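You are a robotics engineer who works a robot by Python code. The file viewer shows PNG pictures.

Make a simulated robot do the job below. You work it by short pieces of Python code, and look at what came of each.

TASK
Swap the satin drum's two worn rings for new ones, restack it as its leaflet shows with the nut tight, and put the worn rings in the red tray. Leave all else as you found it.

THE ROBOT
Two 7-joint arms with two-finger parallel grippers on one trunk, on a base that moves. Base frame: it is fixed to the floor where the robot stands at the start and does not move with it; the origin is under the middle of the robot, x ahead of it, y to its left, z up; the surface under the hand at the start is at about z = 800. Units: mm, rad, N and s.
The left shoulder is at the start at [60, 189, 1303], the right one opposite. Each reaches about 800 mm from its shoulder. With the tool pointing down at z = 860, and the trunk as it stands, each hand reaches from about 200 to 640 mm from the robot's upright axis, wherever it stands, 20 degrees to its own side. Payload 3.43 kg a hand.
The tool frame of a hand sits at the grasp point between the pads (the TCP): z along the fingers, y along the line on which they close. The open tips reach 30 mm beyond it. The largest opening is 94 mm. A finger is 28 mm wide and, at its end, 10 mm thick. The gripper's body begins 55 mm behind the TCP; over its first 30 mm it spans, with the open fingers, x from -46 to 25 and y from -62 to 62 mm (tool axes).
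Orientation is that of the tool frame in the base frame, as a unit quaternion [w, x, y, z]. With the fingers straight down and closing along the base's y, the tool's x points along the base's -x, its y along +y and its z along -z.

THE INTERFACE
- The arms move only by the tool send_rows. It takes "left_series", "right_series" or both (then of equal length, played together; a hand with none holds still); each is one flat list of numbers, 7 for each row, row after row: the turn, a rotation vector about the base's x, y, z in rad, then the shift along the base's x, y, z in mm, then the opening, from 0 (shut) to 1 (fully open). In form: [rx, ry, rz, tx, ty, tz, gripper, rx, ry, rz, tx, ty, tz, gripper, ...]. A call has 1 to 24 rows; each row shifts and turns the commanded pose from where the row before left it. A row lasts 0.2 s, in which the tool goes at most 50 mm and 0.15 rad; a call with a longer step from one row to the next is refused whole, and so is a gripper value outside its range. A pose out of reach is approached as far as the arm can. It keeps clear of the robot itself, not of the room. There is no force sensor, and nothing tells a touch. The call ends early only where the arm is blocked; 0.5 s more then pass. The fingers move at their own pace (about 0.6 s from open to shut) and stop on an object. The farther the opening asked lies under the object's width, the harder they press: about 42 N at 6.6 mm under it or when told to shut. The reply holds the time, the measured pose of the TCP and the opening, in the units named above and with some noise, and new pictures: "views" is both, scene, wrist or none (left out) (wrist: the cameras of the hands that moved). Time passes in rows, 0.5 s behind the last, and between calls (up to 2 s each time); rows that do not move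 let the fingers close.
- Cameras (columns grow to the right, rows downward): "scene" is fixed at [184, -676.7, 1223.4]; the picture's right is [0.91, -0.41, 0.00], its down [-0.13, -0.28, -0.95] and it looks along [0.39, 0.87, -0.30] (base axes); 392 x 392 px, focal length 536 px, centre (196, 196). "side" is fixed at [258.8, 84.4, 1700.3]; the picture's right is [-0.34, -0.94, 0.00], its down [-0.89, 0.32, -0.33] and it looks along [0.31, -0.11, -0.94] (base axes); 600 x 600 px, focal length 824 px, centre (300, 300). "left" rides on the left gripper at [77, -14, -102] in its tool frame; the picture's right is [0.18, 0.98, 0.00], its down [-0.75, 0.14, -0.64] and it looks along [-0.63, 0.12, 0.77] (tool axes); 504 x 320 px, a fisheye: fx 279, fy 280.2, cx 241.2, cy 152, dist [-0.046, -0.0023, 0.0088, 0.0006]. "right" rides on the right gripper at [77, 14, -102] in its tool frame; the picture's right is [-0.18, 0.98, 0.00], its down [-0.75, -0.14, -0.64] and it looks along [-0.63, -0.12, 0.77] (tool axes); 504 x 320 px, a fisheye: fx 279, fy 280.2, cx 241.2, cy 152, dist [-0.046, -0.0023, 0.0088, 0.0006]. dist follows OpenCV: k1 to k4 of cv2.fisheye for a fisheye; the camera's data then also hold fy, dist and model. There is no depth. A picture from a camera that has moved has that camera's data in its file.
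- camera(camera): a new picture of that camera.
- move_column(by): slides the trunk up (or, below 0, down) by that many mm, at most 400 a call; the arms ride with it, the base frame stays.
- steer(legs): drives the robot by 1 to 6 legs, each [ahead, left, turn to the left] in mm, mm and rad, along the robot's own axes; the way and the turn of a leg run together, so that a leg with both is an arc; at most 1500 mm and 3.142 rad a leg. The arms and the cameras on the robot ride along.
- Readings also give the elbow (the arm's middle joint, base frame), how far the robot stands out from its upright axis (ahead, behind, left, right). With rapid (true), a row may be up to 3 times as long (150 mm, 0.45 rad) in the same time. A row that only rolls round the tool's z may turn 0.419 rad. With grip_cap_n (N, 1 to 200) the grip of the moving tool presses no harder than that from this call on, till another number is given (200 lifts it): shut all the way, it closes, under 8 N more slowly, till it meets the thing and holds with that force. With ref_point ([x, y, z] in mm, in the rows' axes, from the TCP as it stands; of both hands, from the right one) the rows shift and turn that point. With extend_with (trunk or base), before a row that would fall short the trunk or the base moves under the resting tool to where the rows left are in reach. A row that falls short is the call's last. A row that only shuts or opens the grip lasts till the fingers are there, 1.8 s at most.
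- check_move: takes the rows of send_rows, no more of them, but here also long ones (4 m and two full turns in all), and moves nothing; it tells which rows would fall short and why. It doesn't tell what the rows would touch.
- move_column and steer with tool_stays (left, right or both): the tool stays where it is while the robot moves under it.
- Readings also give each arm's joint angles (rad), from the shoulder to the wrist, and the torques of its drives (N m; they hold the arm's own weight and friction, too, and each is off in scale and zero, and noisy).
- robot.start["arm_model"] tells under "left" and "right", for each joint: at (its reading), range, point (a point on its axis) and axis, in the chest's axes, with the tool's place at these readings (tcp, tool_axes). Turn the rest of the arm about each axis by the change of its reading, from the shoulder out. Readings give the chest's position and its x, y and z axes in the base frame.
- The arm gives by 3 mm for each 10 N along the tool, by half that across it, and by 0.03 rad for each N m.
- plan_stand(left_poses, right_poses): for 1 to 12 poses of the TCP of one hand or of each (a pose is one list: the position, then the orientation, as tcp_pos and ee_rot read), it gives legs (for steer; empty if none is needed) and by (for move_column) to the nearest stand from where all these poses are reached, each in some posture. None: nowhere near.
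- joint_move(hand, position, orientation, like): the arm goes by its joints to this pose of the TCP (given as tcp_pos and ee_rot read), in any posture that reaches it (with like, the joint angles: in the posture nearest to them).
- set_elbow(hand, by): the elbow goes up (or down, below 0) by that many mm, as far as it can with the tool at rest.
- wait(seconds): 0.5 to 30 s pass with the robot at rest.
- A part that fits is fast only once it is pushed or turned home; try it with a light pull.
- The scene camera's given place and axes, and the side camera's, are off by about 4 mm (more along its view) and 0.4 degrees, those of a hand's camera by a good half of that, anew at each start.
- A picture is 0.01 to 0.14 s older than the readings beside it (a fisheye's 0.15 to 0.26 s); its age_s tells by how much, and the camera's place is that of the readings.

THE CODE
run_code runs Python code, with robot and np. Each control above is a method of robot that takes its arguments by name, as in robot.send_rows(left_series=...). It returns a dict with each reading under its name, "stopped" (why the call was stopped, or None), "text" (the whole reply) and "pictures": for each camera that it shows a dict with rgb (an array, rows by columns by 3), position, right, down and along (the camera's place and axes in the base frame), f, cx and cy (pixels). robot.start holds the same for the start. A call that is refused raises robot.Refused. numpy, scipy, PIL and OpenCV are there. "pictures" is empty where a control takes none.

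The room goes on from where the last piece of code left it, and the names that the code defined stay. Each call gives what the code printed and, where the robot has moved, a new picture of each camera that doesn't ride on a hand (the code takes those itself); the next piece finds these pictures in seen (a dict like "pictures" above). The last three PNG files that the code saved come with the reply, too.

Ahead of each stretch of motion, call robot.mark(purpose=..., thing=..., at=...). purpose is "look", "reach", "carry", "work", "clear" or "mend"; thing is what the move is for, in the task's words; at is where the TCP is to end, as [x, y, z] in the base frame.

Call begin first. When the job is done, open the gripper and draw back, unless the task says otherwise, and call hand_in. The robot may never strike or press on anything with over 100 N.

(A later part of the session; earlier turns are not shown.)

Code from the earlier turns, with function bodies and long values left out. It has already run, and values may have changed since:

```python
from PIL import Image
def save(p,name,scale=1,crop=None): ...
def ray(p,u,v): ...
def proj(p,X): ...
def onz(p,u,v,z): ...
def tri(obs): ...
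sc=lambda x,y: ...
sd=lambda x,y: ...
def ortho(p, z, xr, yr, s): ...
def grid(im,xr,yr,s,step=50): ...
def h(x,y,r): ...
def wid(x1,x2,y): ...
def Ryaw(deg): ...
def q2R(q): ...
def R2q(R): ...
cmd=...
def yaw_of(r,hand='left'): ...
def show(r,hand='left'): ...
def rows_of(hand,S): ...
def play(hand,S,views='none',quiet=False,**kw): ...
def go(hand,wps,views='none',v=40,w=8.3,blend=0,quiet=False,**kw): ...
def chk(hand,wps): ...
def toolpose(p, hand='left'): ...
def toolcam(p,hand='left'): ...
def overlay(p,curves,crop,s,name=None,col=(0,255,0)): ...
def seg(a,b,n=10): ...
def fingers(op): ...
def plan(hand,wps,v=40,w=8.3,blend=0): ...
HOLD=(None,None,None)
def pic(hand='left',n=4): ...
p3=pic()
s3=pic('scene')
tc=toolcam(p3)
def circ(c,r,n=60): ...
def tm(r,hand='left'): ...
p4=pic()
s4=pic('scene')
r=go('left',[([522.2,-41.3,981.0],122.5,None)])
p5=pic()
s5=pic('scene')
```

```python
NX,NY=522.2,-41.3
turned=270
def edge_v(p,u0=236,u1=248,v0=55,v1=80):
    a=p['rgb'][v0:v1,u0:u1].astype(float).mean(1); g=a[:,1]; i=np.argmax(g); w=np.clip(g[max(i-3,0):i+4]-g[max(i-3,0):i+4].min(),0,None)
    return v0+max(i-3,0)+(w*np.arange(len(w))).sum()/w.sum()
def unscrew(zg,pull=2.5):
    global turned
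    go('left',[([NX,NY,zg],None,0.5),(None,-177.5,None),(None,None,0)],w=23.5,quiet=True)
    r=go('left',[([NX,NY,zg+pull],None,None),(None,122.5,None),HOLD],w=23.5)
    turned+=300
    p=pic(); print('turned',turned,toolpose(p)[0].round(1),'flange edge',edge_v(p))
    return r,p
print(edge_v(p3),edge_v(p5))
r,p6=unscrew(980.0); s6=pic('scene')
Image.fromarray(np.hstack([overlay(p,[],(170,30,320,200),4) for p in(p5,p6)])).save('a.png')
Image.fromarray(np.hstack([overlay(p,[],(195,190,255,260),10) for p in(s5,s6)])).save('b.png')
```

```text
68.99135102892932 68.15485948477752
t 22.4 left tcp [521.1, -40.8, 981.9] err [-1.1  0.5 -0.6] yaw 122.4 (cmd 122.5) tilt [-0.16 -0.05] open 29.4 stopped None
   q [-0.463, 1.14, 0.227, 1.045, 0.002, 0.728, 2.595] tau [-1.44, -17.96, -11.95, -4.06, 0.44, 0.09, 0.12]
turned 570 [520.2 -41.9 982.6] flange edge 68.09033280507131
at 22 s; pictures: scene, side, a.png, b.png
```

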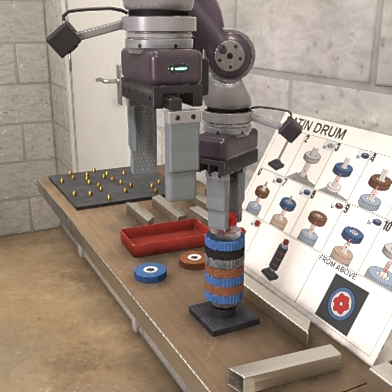

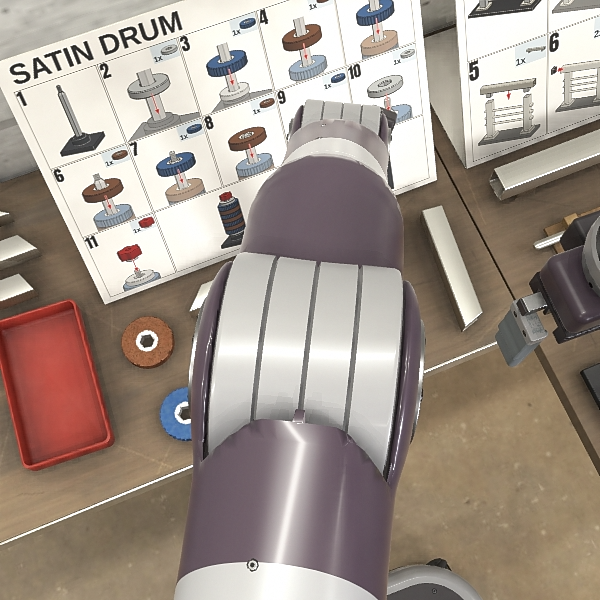

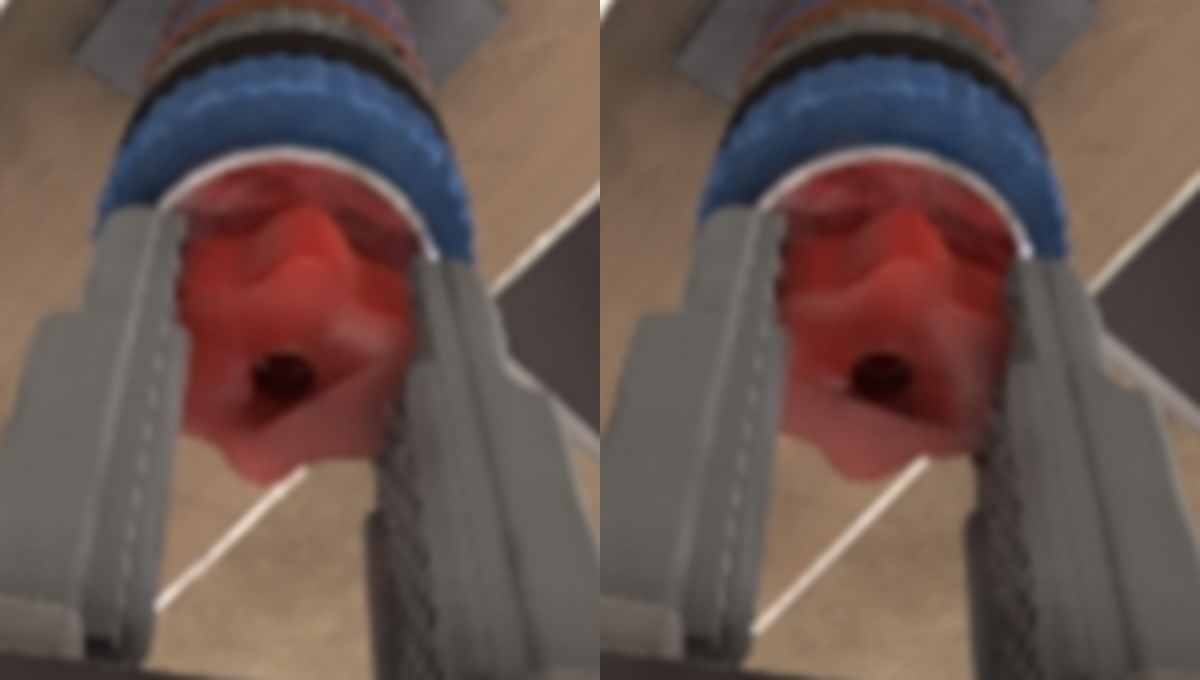

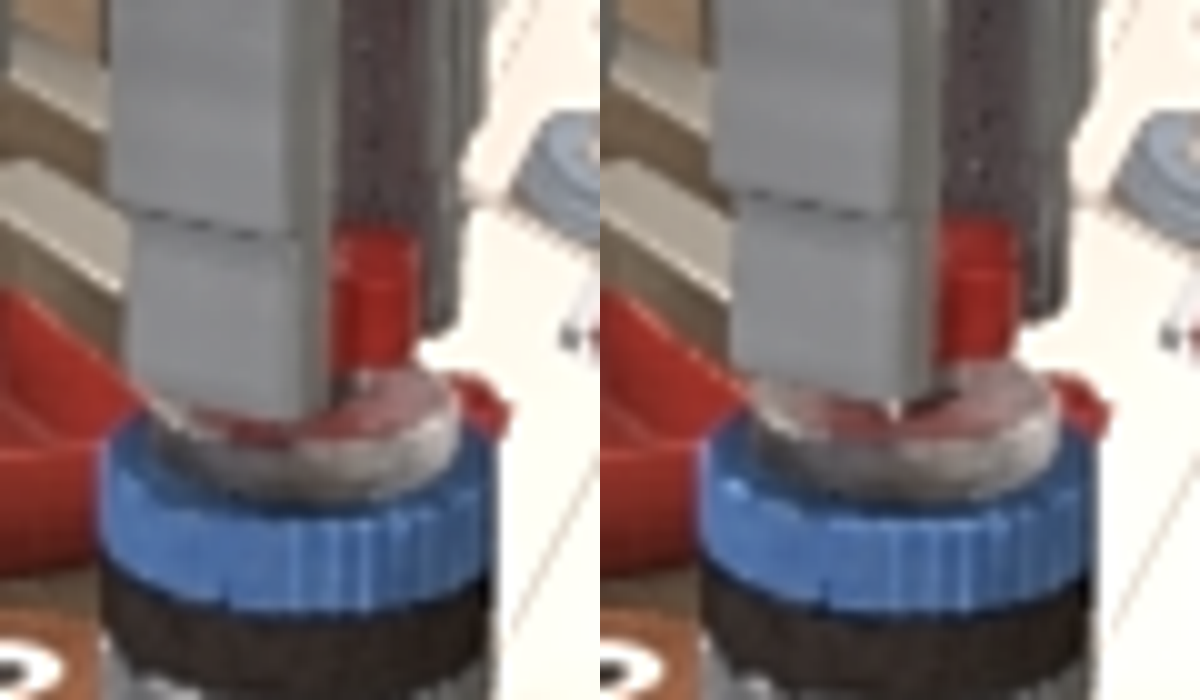

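```python
def nut_rows(s,u0=230,u1=236):
    a=s['rgb'][195:235,u0:u1].astype(float).mean(1); red=np.clip((a[:,0]-np.maximum(a[:,1],a[:,2])-35)/60,0,1)
    i=np.where(red>0.5)[0]; i0=i[0]; i1=i0
    while red[i1+1]>0.5: i1+=1
    return round(195+i0+1-red[i0]-red[i0-1],2),round(195+i1+red[i1]+red[i1+1],2)
print(nut_rows(s5),nut_rows(s6))
r,p7=unscrew(980.8,4); s7=pic('scene'); print(nut_rows(s7))
Image.fromarray(np.hstack([overlay(p,[],(195,190,255,260),7) for p in(s5,s6,s7)])).save('b.png')
```

```text
(np.float64(213.74), np.float64(226.69)) (np.float64(212.73), np.float64(225.7))
t 29.5 left tcp [521.5, -40.2, 983.9] err [-0.7  1.1 -0.9] yaw 122.9 (cmd 122.5) tilt [0.05 0.1 ] open 29.3 stopped None
   q [-0.464, 1.147, 0.206, 1.066, -0.005, 0.719, 2.611] tau [-1.72, -20.34, -13.39, -4.97, 0.54, -0.14, 0.11]
turned 870 [521.2 -39.7 983.2] flange edge 66.86132385120351
(np.float64(213.02), np.float64(224.88))
at 29 s; pictures: scene, side, b.png
```

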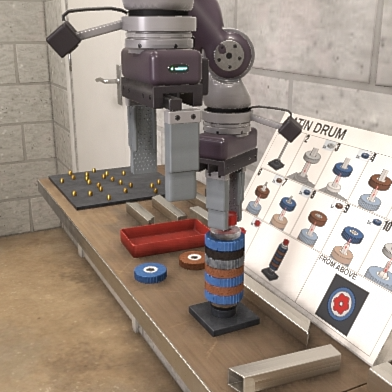

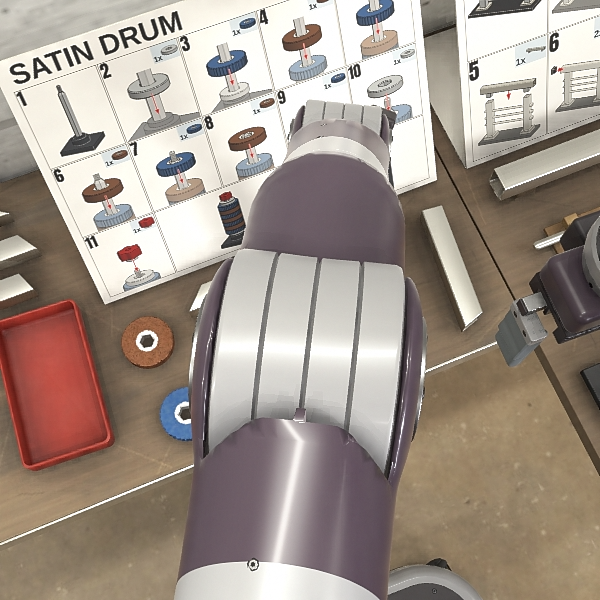

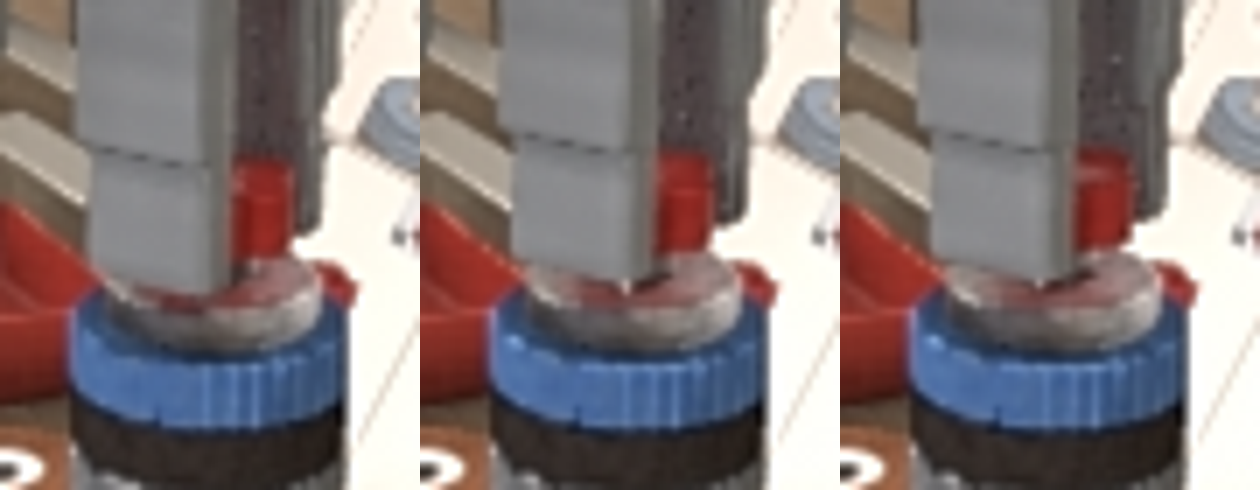

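```python
zg=980.8; last=nut_rows(s7)[1]; ss=[s7]
for i in range(3):
    zg+=1.25
    r,p=unscrew(zg,4); s=pic('scene'); ss.append(s); nr=nut_rows(s); print(nr)
    free=(last-nr[1]>1.6) or r['left_joint torques'][1]>-18.3
    last=nr[1]
    if free: print('free?'); break
Image.fromarray(np.hstack([overlay(p,[],(200,190,250,260),6) for p in ss])).save('b.png')
```

```text
t 36.3 left tcp [521.6, -40.2, 984.7] err [-0.6  1.1 -1.3] yaw 122.4 (cmd 122.5) tilt [0.11 0.2 ] open 29.3 stopped None
   q [-0.466, 1.114, 0.276, 1.018, -0.009, 0.731, 2.608] tau [-1.64, -19.41, -13.5, -5.04, 0.41, 0.0, 0.13]
turned 1170 [521.3 -41.6 984.7] flange edge 66.38578680203045
(np.float64(211.8), np.float64(224.08))
t 43.5 left tcp [520.2, -41.4, 990.5] err [-2.  -0.1  3.2] yaw 122.9 (cmd 122.5) tilt [-0.3   0.16] open 29.3 stopped None
   q [-0.463, 1.115, 0.264, 1.014, 0.0, 0.754, 2.608] tau [-1.21, -17.31, -12.28, -5.18, 0.48, -1.01, 0.01]
turned 1470 [521.2 -40.4 991.5] flange edge 62.29782487451199
(np.float64(207.0), np.float64(219.84))
free?
at 43 s; pictures: scene, side, b.png
```

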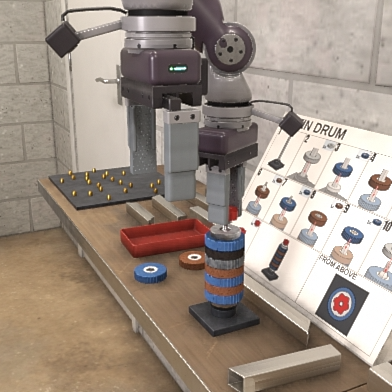

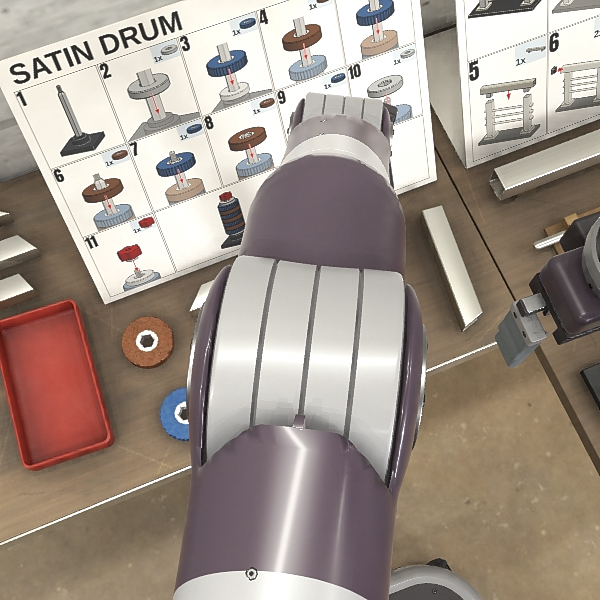

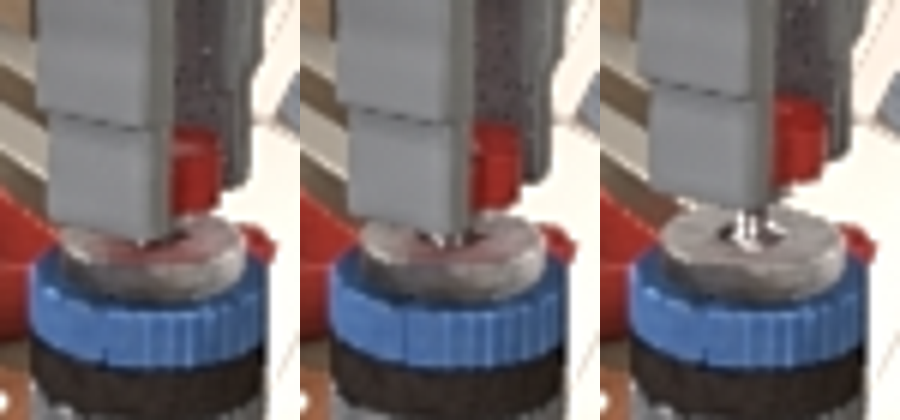

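```python
robot.mark(purpose='carry',thing='nut of the satin drum',at=[515,58,838])
r=go('left',[([NX,NY,1000],None,None,7),([NX,NY,1022],110,None,15),([515,58,1010],-40,None),([515,58,900],-90,None,25),HOLD,HOLD],blend=1)
p=pic(); pn1=p; s=pic('scene'); sd2=pic('side'); print(toolpose(p)[0].round(1))
save(p,'a.png',2)
uv=proj(s,[515,58,870])[0]; print(uv)
overlay(s,[],(150,195,260,300),9,'b.png')
```

```text
t 50.3 left tcp [514.8, 58.5, 901.9] err [-0.2  0.5  1.9] yaw -89.8 (cmd -90.0) tilt [-0.24 -0.08] open 29.3 stopped None
   q [-0.281, 1.236, 0.312, 1.084, 0.003, 0.51, -1.292] tau [0.11, -15.7, -9.06, -2.6, -0.03, 0.02, 0.09]
[513.9  57.1 901.4]
[194.40576098 253.00884677]
at 50 s; pictures: scene, side, a.png, b.png
```

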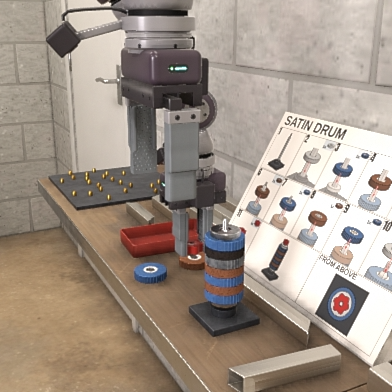

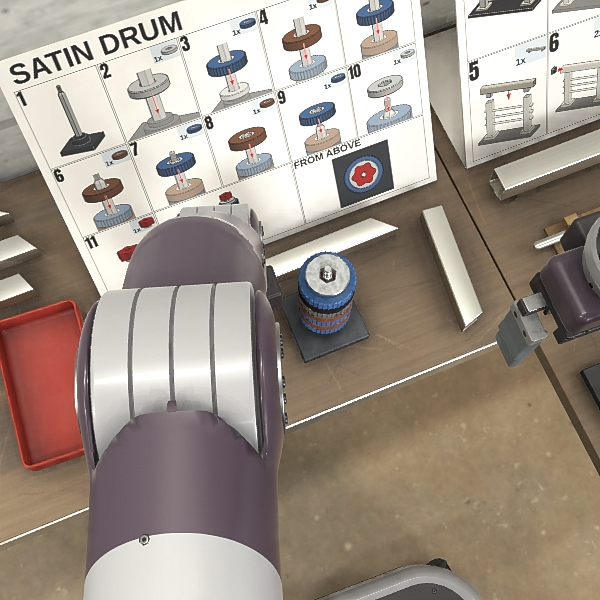

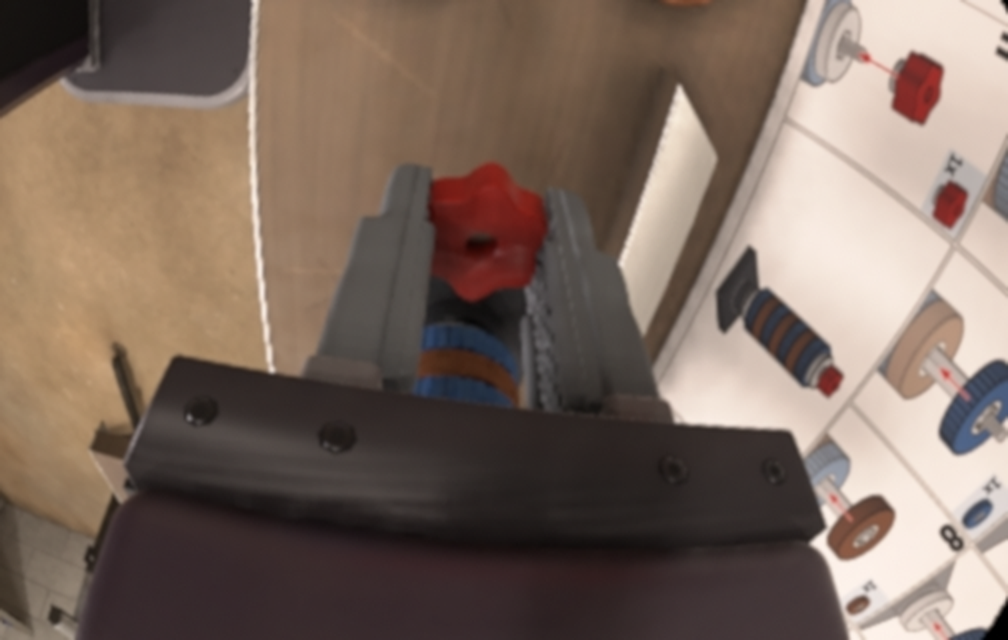

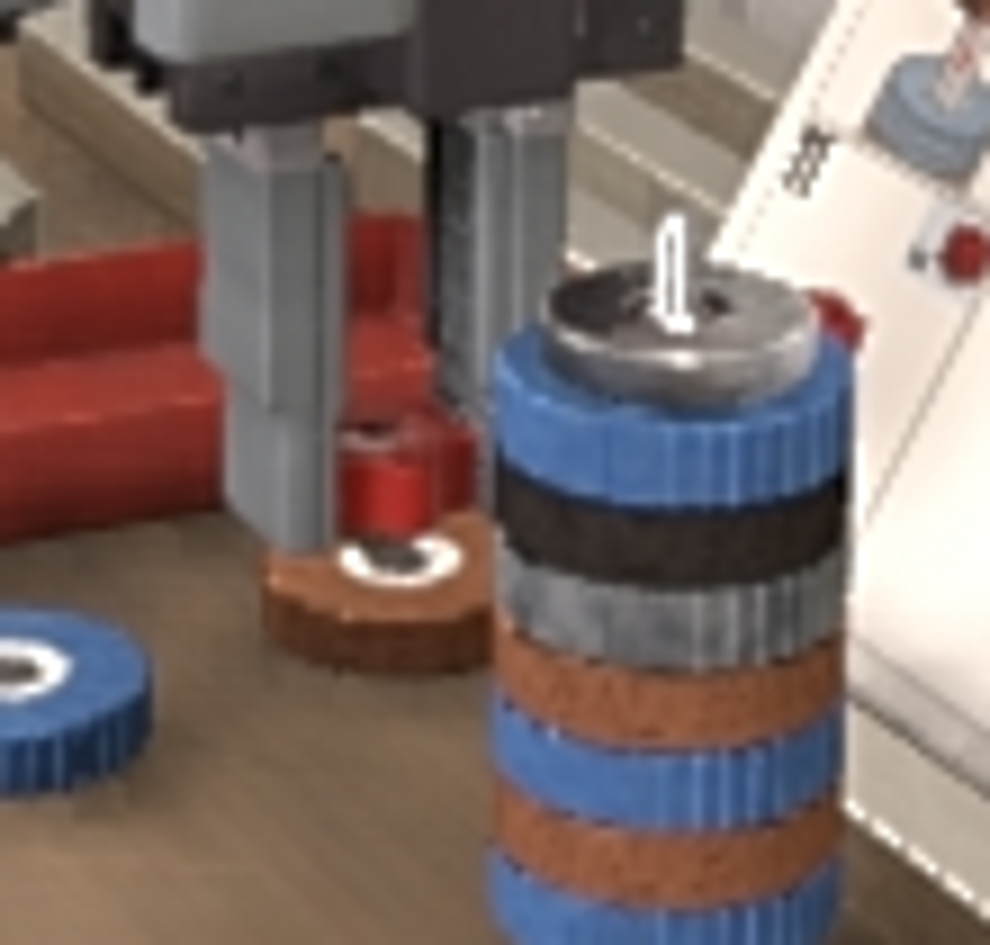

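```python
r=go('left',[([515,58,852],None,None,25),([515,58,838],None,None,7),HOLD,HOLD])
p=pic(); pn2=p; s=pic('scene'); print(toolpose(p)[0].round(1))
a=overlay(s,[circ([515,58,801],7)],(165,255,225,305),12)
b=overlay(p,[],(170,30,320,180),4)
Image.fromarray(np.hstack([a,b])).save('a.png')
```

```text
t 51.6 left tcp [514.4, 57.0, 839.7] err [-0.6 -1.   1.7] yaw -89.7 (cmd -90.0) tilt [-0.24 -0.08] open 29.3 stopped None
   q [-0.281, 1.457, 0.269, 0.908, 0.003, 0.51, -1.286] tau [-0.03, -15.95, -8.66, -2.54, 0.03, -0.1, 0.1]
[514.5  56.7 838.8]
at 52 s; pictures: scene, side, a.png
```

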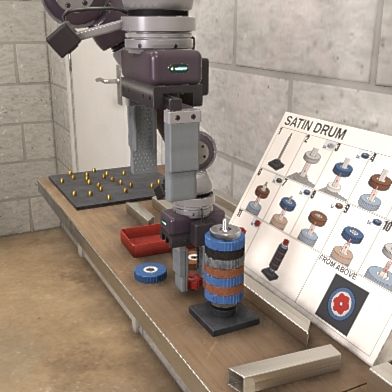

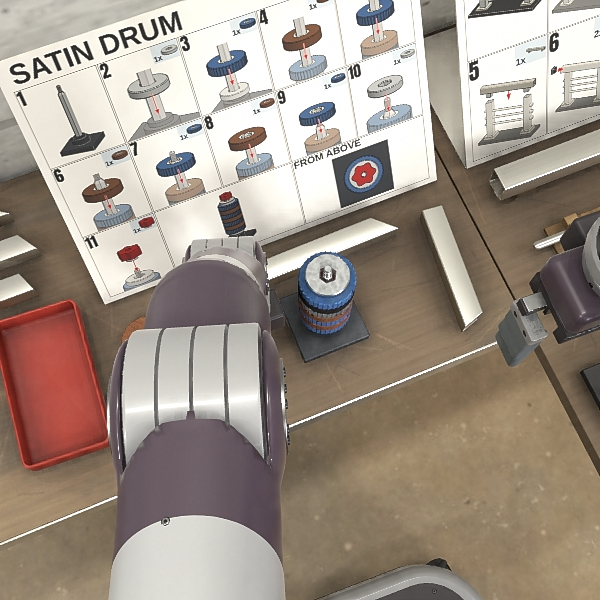

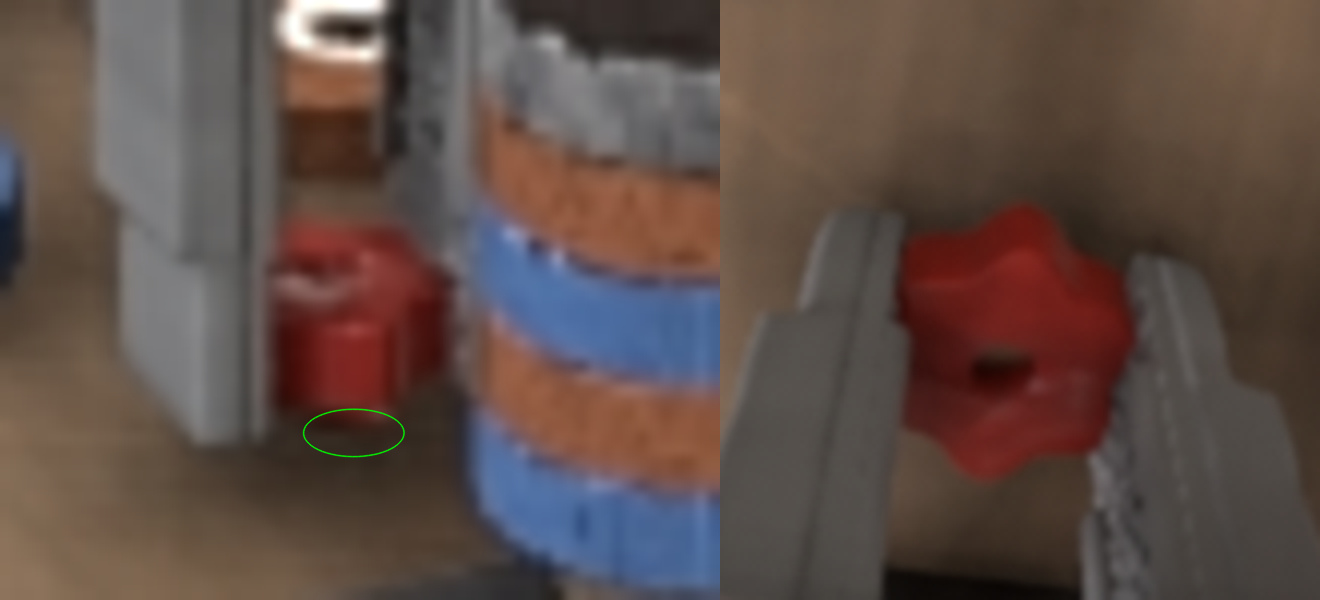

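```python
r=go('left',[([515,58,834.5],None,None,2),HOLD,HOLD])
p=pic(); pn3=p; s=pic('scene'); print(toolpose(p)[0].round(1))
a=overlay(s,[circ([515,58,801],7)],(165,255,225,305),12)
b=overlay(p,[],(170,30,320,180),4)
Image.fromarray(np.hstack([a,b])).save('a.png')
```

```text
t 52.5 left tcp [514.2, 57.8, 836.8] err [-0.8 -0.2  2.3] yaw -89.7 (cmd -90.0) tilt [-0.24 -0.08] open 29.3 stopped None
   q [-0.281, 1.468, 0.265, 0.899, 0.003, 0.511, -1.286] tau [-0.15, -15.74, -8.8, -2.86, 0.04, 0.01, 0.07]
[513.3  56.8 837.6]
at 53 s; pictures: scene, side, a.png
```

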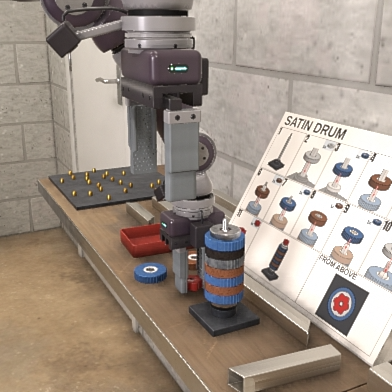

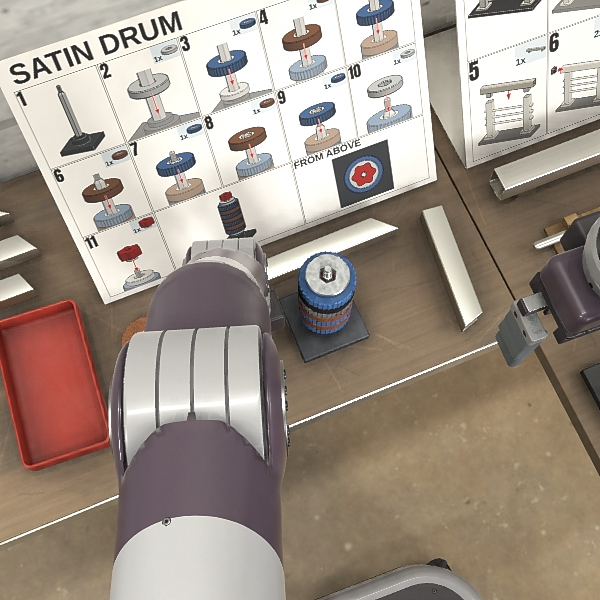

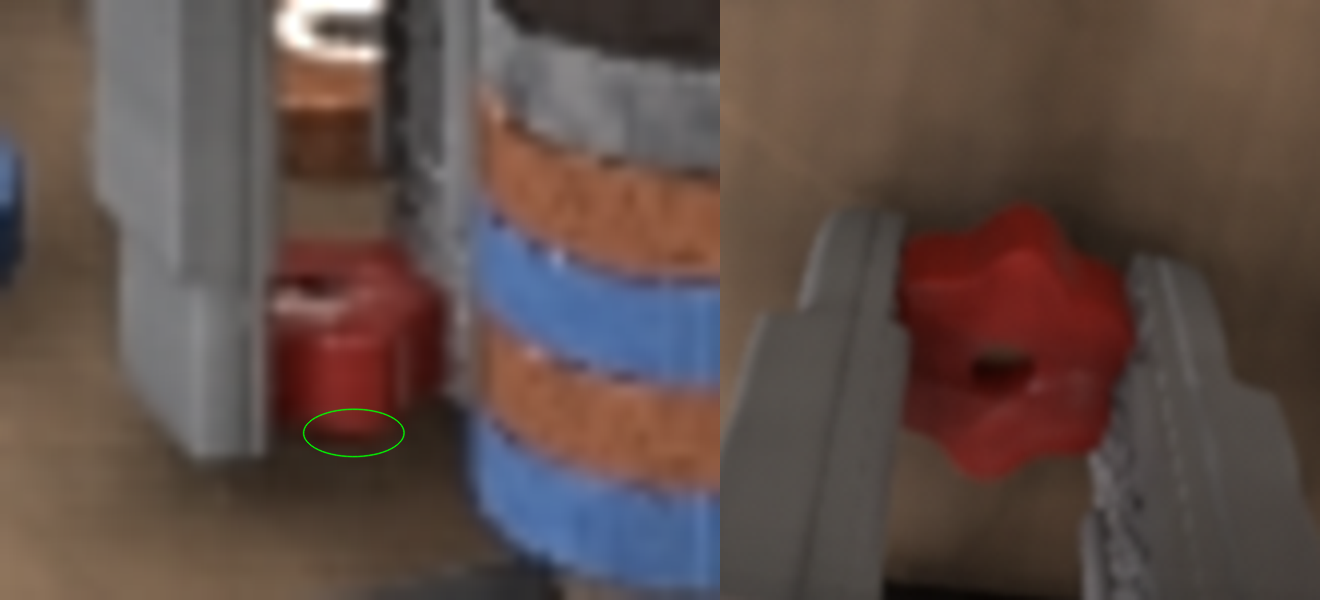

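```python
s_prev=s
r=go('left',[([515,58,832],None,None,2),HOLD,HOLD])
p=pic(); pn4=p; s=pic('scene'); print(toolpose(p)[0].round(1))
a=overlay(s,[circ([515,58,801],7)],(165,255,225,305),12)
b=overlay(p,[],(170,30,320,180),4)
Image.fromarray(np.hstack([a,b])).save('a.png')
```

```text
t 53.4 left tcp [514.8, 57.5, 834.3] err [-0.2 -0.5  2.3] yaw -89.7 (cmd -90.0) tilt [-0.24 -0.08] open 29.3 stopped None
   q [-0.281, 1.478, 0.264, 0.89, 0.003, 0.511, -1.286] tau [-0.43, -16.04, -8.8, -2.51, 0.04, -0.01, 0.06]
[513.1  56.  834.8]
at 53 s; pictures: scene, side, a.png
```

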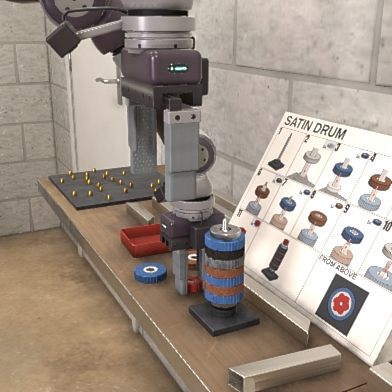

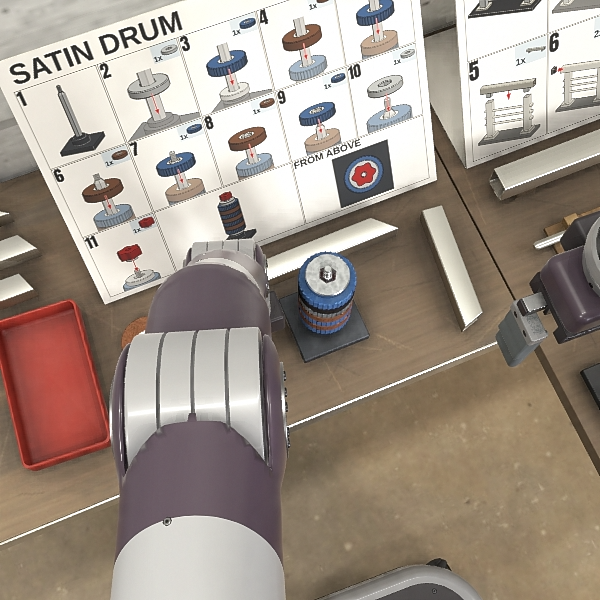

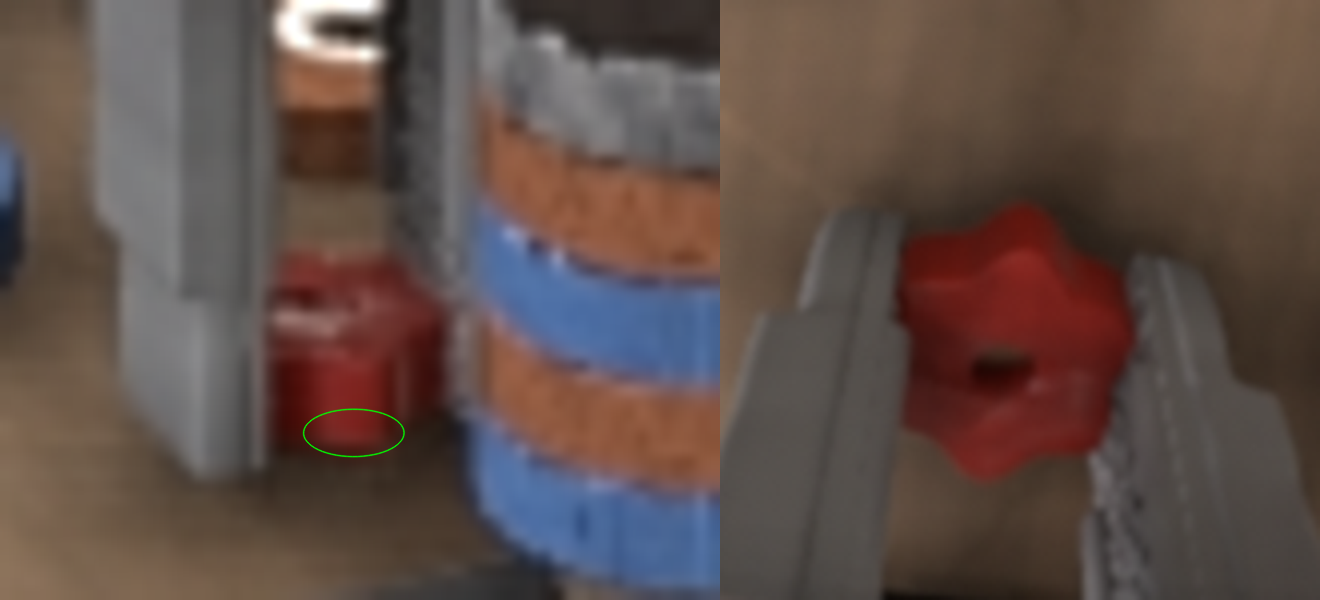

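```python
r=go('left',[([515,58,828.5],None,None,2),HOLD,HOLD])
p=pic(); pn5=p; s=pic('scene'); print(toolpose(p)[0].round(1))
a=overlay(s,[circ([515,58,801],7)],(165,255,225,305),12)
b=overlay(p,[],(170,30,320,180),4)
Image.fromarray(np.hstack([a,b])).save('a.png')
```

```text
t 54.3 left tcp [514.8, 57.5, 834.0] err [-0.2 -0.5  5.5] yaw -89.7 (cmd -90.0) tilt [-0.08 -0.08] open 29.3 stopped None
   q [-0.281, 1.482, 0.262, 0.887, 0.003, 0.511, -1.288] tau [-0.11, -13.04, -6.95, -1.8, 0.04, -0.12, 0.06]
[512.7  56.  833.7]
at 54 s; pictures: scene, side, a.png
```

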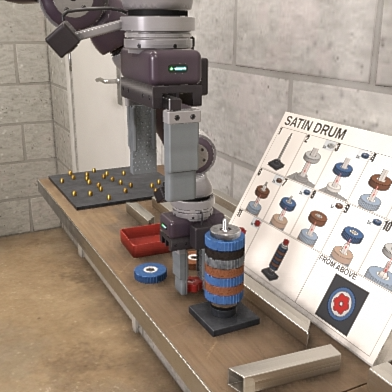

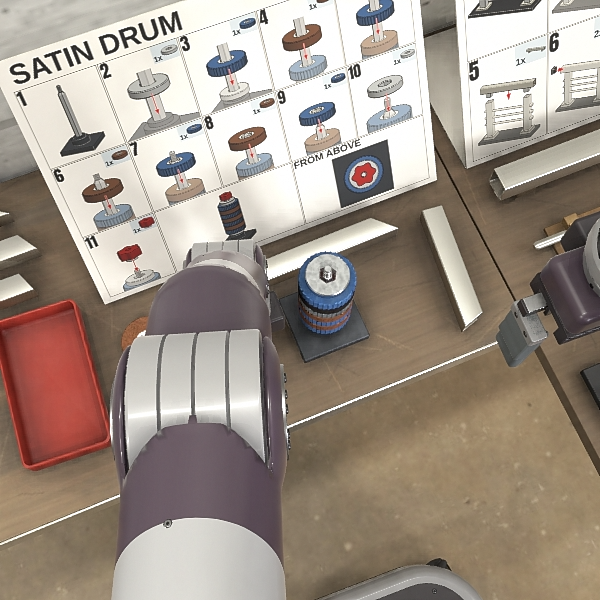

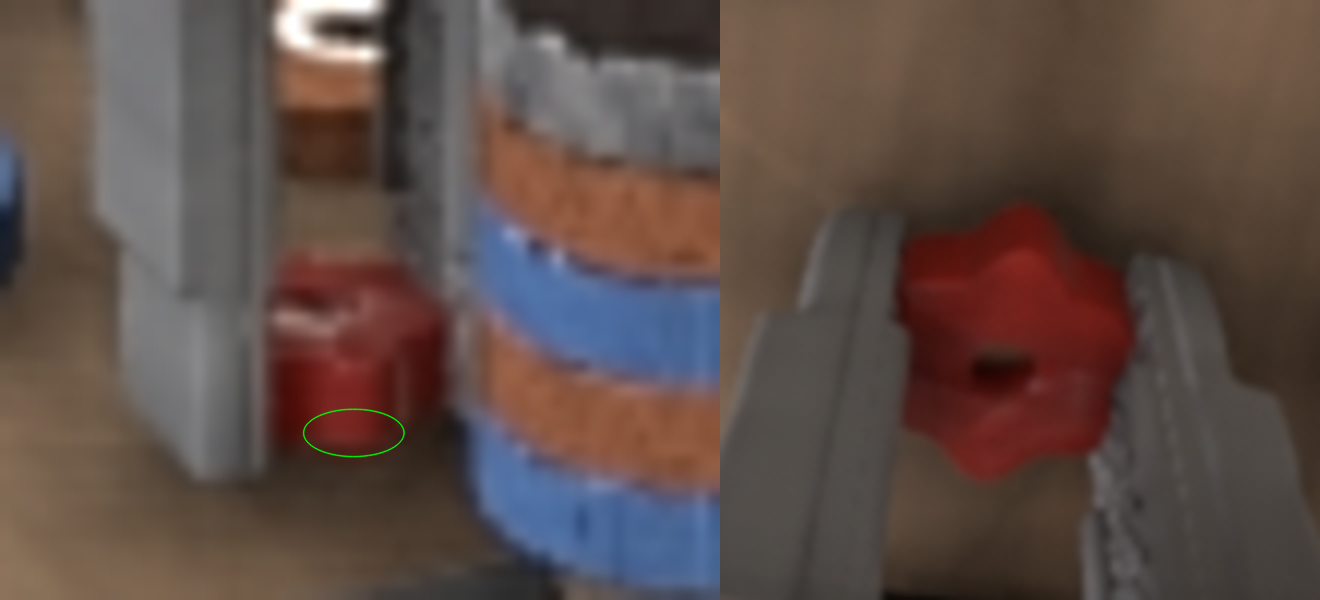

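```python
NUT_PARK=dict(p=np.array([515,58,831.7]),yaw=-90)
robot.mark(purpose='clear',thing='nut of the satin drum',at=[490,130,980])
r=go('left',[([515,58,831.5],None,None),(None,None,0.55)],quiet=True)
pn6=pic()
r=go('left',[([515,58,880],None,None,25),([490,130,980],-20,0.85),HOLD,HOLD],blend=1)
pw=pic(n=6); s=pic('scene'); print(toolpose(pw)[0].round(1))
save(pw,'a.png',2)
xr=(490,556);yr=(-72,-6)
Image.fromarray(np.hstack([grid(ortho(sd2,944,xr,yr,10),xr,yr,10,10),overlay(pn6,[],(170,30,320,195),4)])).save('b.png')
```

```text
t 58.0 left tcp [487.5, 128.5, 983.8] err [-2.5 -1.5  3.8] yaw -19.9 (cmd -20.0) tilt [ 0.23 -0.04] open 80.1 stopped None
   q [-0.14, 0.864, 0.429, 1.408, -0.002, 0.435, -0.208] tau [-0.06, -13.29, -9.37, -2.68, 0.05, 0.11, 0.06]
[487.4 127.9 982.8]
at 58 s; pictures: scene, side, a.png, b.png
```

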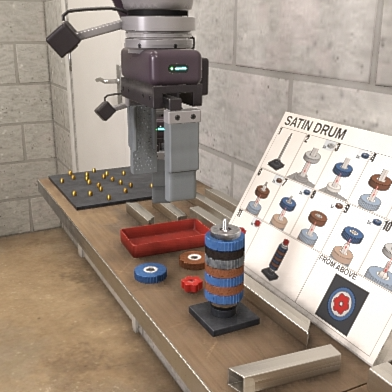

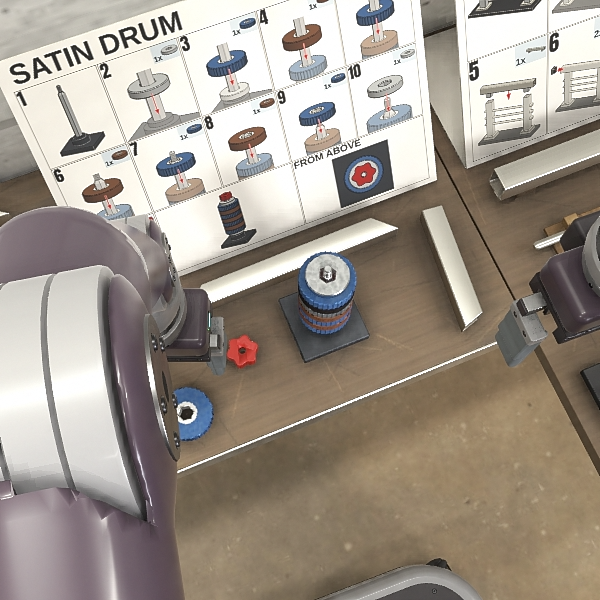

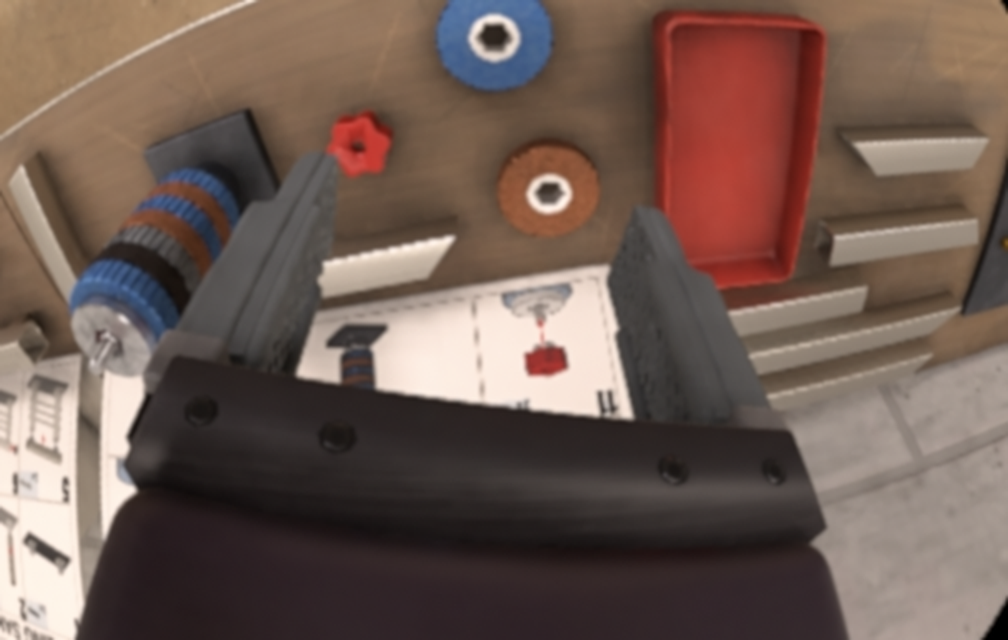

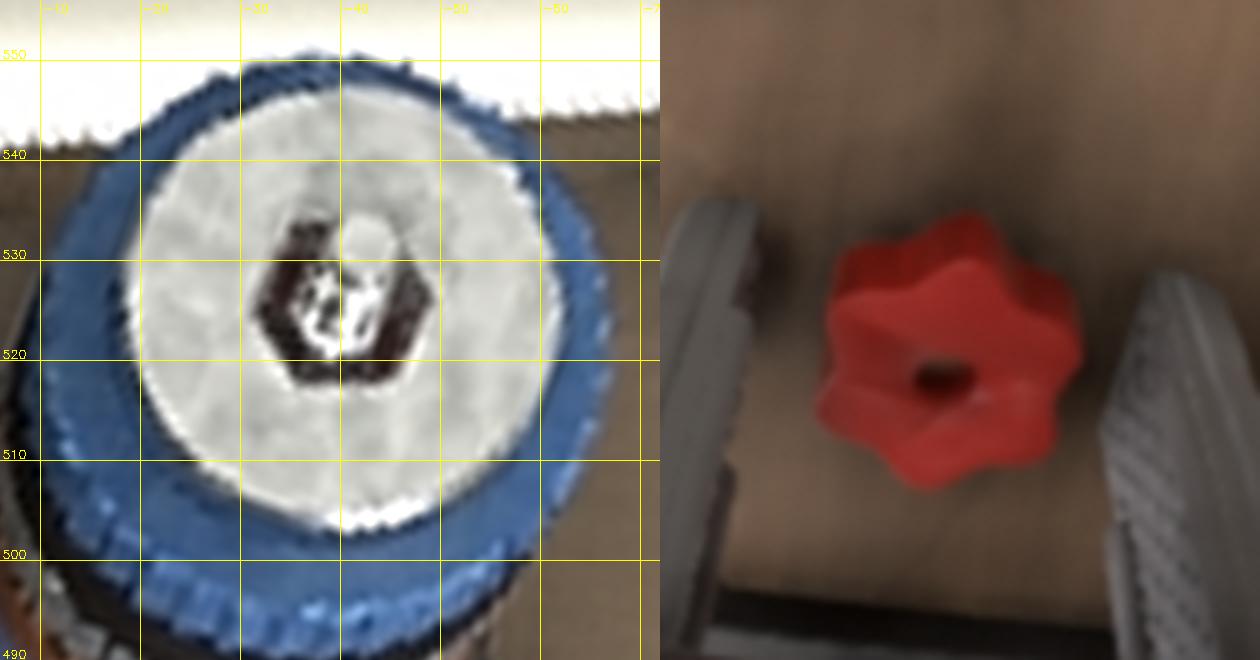

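```python
def anchor(hand,r,p=None):
    t=np.array(r[hand+'_tcp_pos'],float)
    if p is not None: t=(t+toolpose(p,hand)[0])/2
    cmd[hand]['p']=t; return t
OFF_L=anchor('left',r,pw)-[490,130,980]; print(OFF_L)
cmd['right']['p']=np.array([370.6,-184.4,1098.5])
robot.mark(purpose='reach',thing='top blue ring with the flange',at=[521,-42,953.5])
rr=go('right',[([500,-65,1040],12,0.85),([521,-42,1005],15,None,20),HOLD,HOLD],blend=1)
pr1=pic('right'); t,R=toolpose(pr1,'right'); print(t.round(1))
save(pr1,'a.png',2)
xr=(485,557);yr=(-78,-6)
Image.fromarray(np.hstack([grid(ortho(pr1,z,xr,yr,9),xr,yr,9,10) for z in(944,936)])).save('b.png')
```

```text
[-2.56380164 -1.82012522  3.29165754]
t 60.7 right tcp [521.1, -42.6, 1006.6] err [ 0.1 -0.6  1.6] yaw 14.8 (cmd 15.0) tilt [-0.11 -0.01] open 80.0 stopped None
   q [-0.309, 0.991, 0.25, 1.276, 0.0, 0.623, 0.049] tau [-0.04, -15.55, -7.14, -2.78, -0.05, 0.02, -0.07]
[ 520.6  -43.5 1004.8]
at 61 s; pictures: scene, side, a.png, b.png
```

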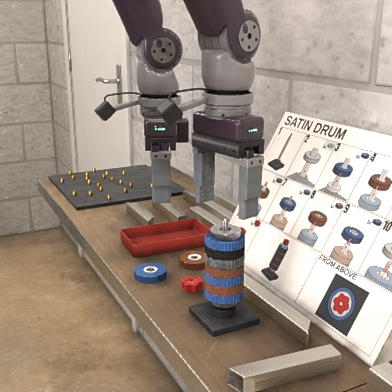

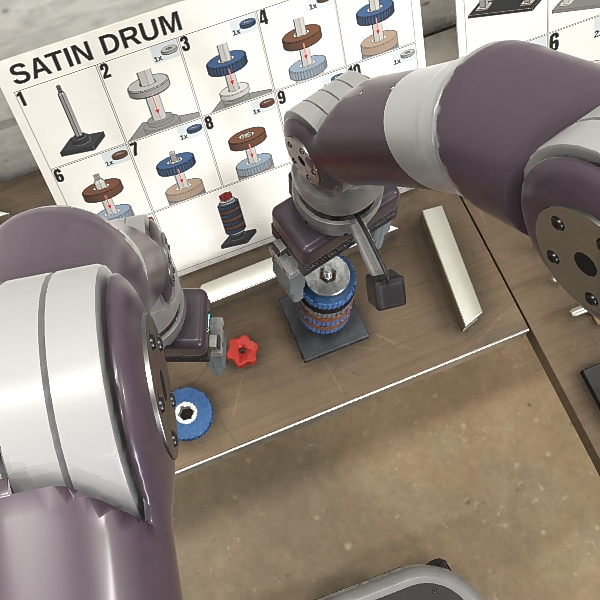

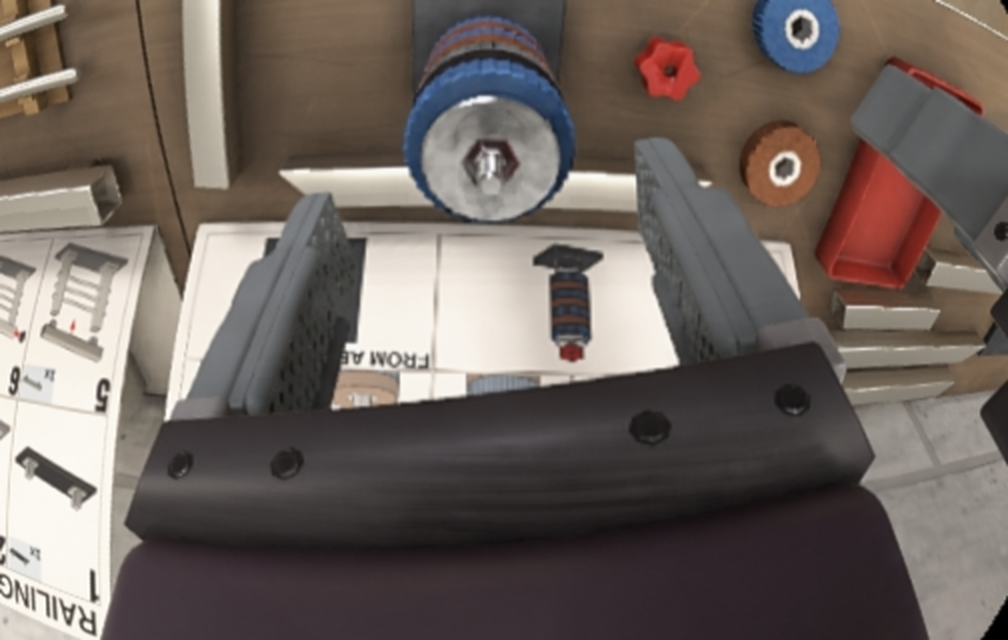

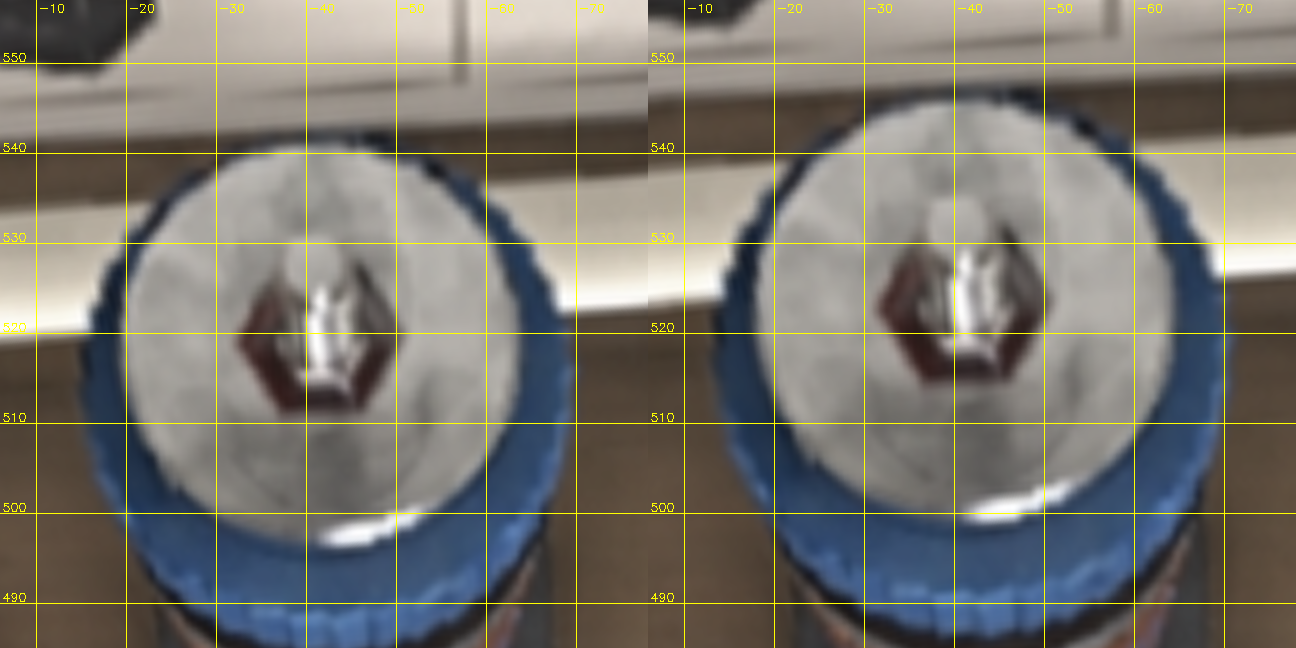

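```python
overlay(toolcam(pr1,'right'),fingers(80),(120,40,380,220),5,'a.png')
overlay(toolcam(pw,'left'),fingers(80),(120,40,380,220),5,'b.png')
```

```text
at 61 s; pictures: a.png, b.png
```

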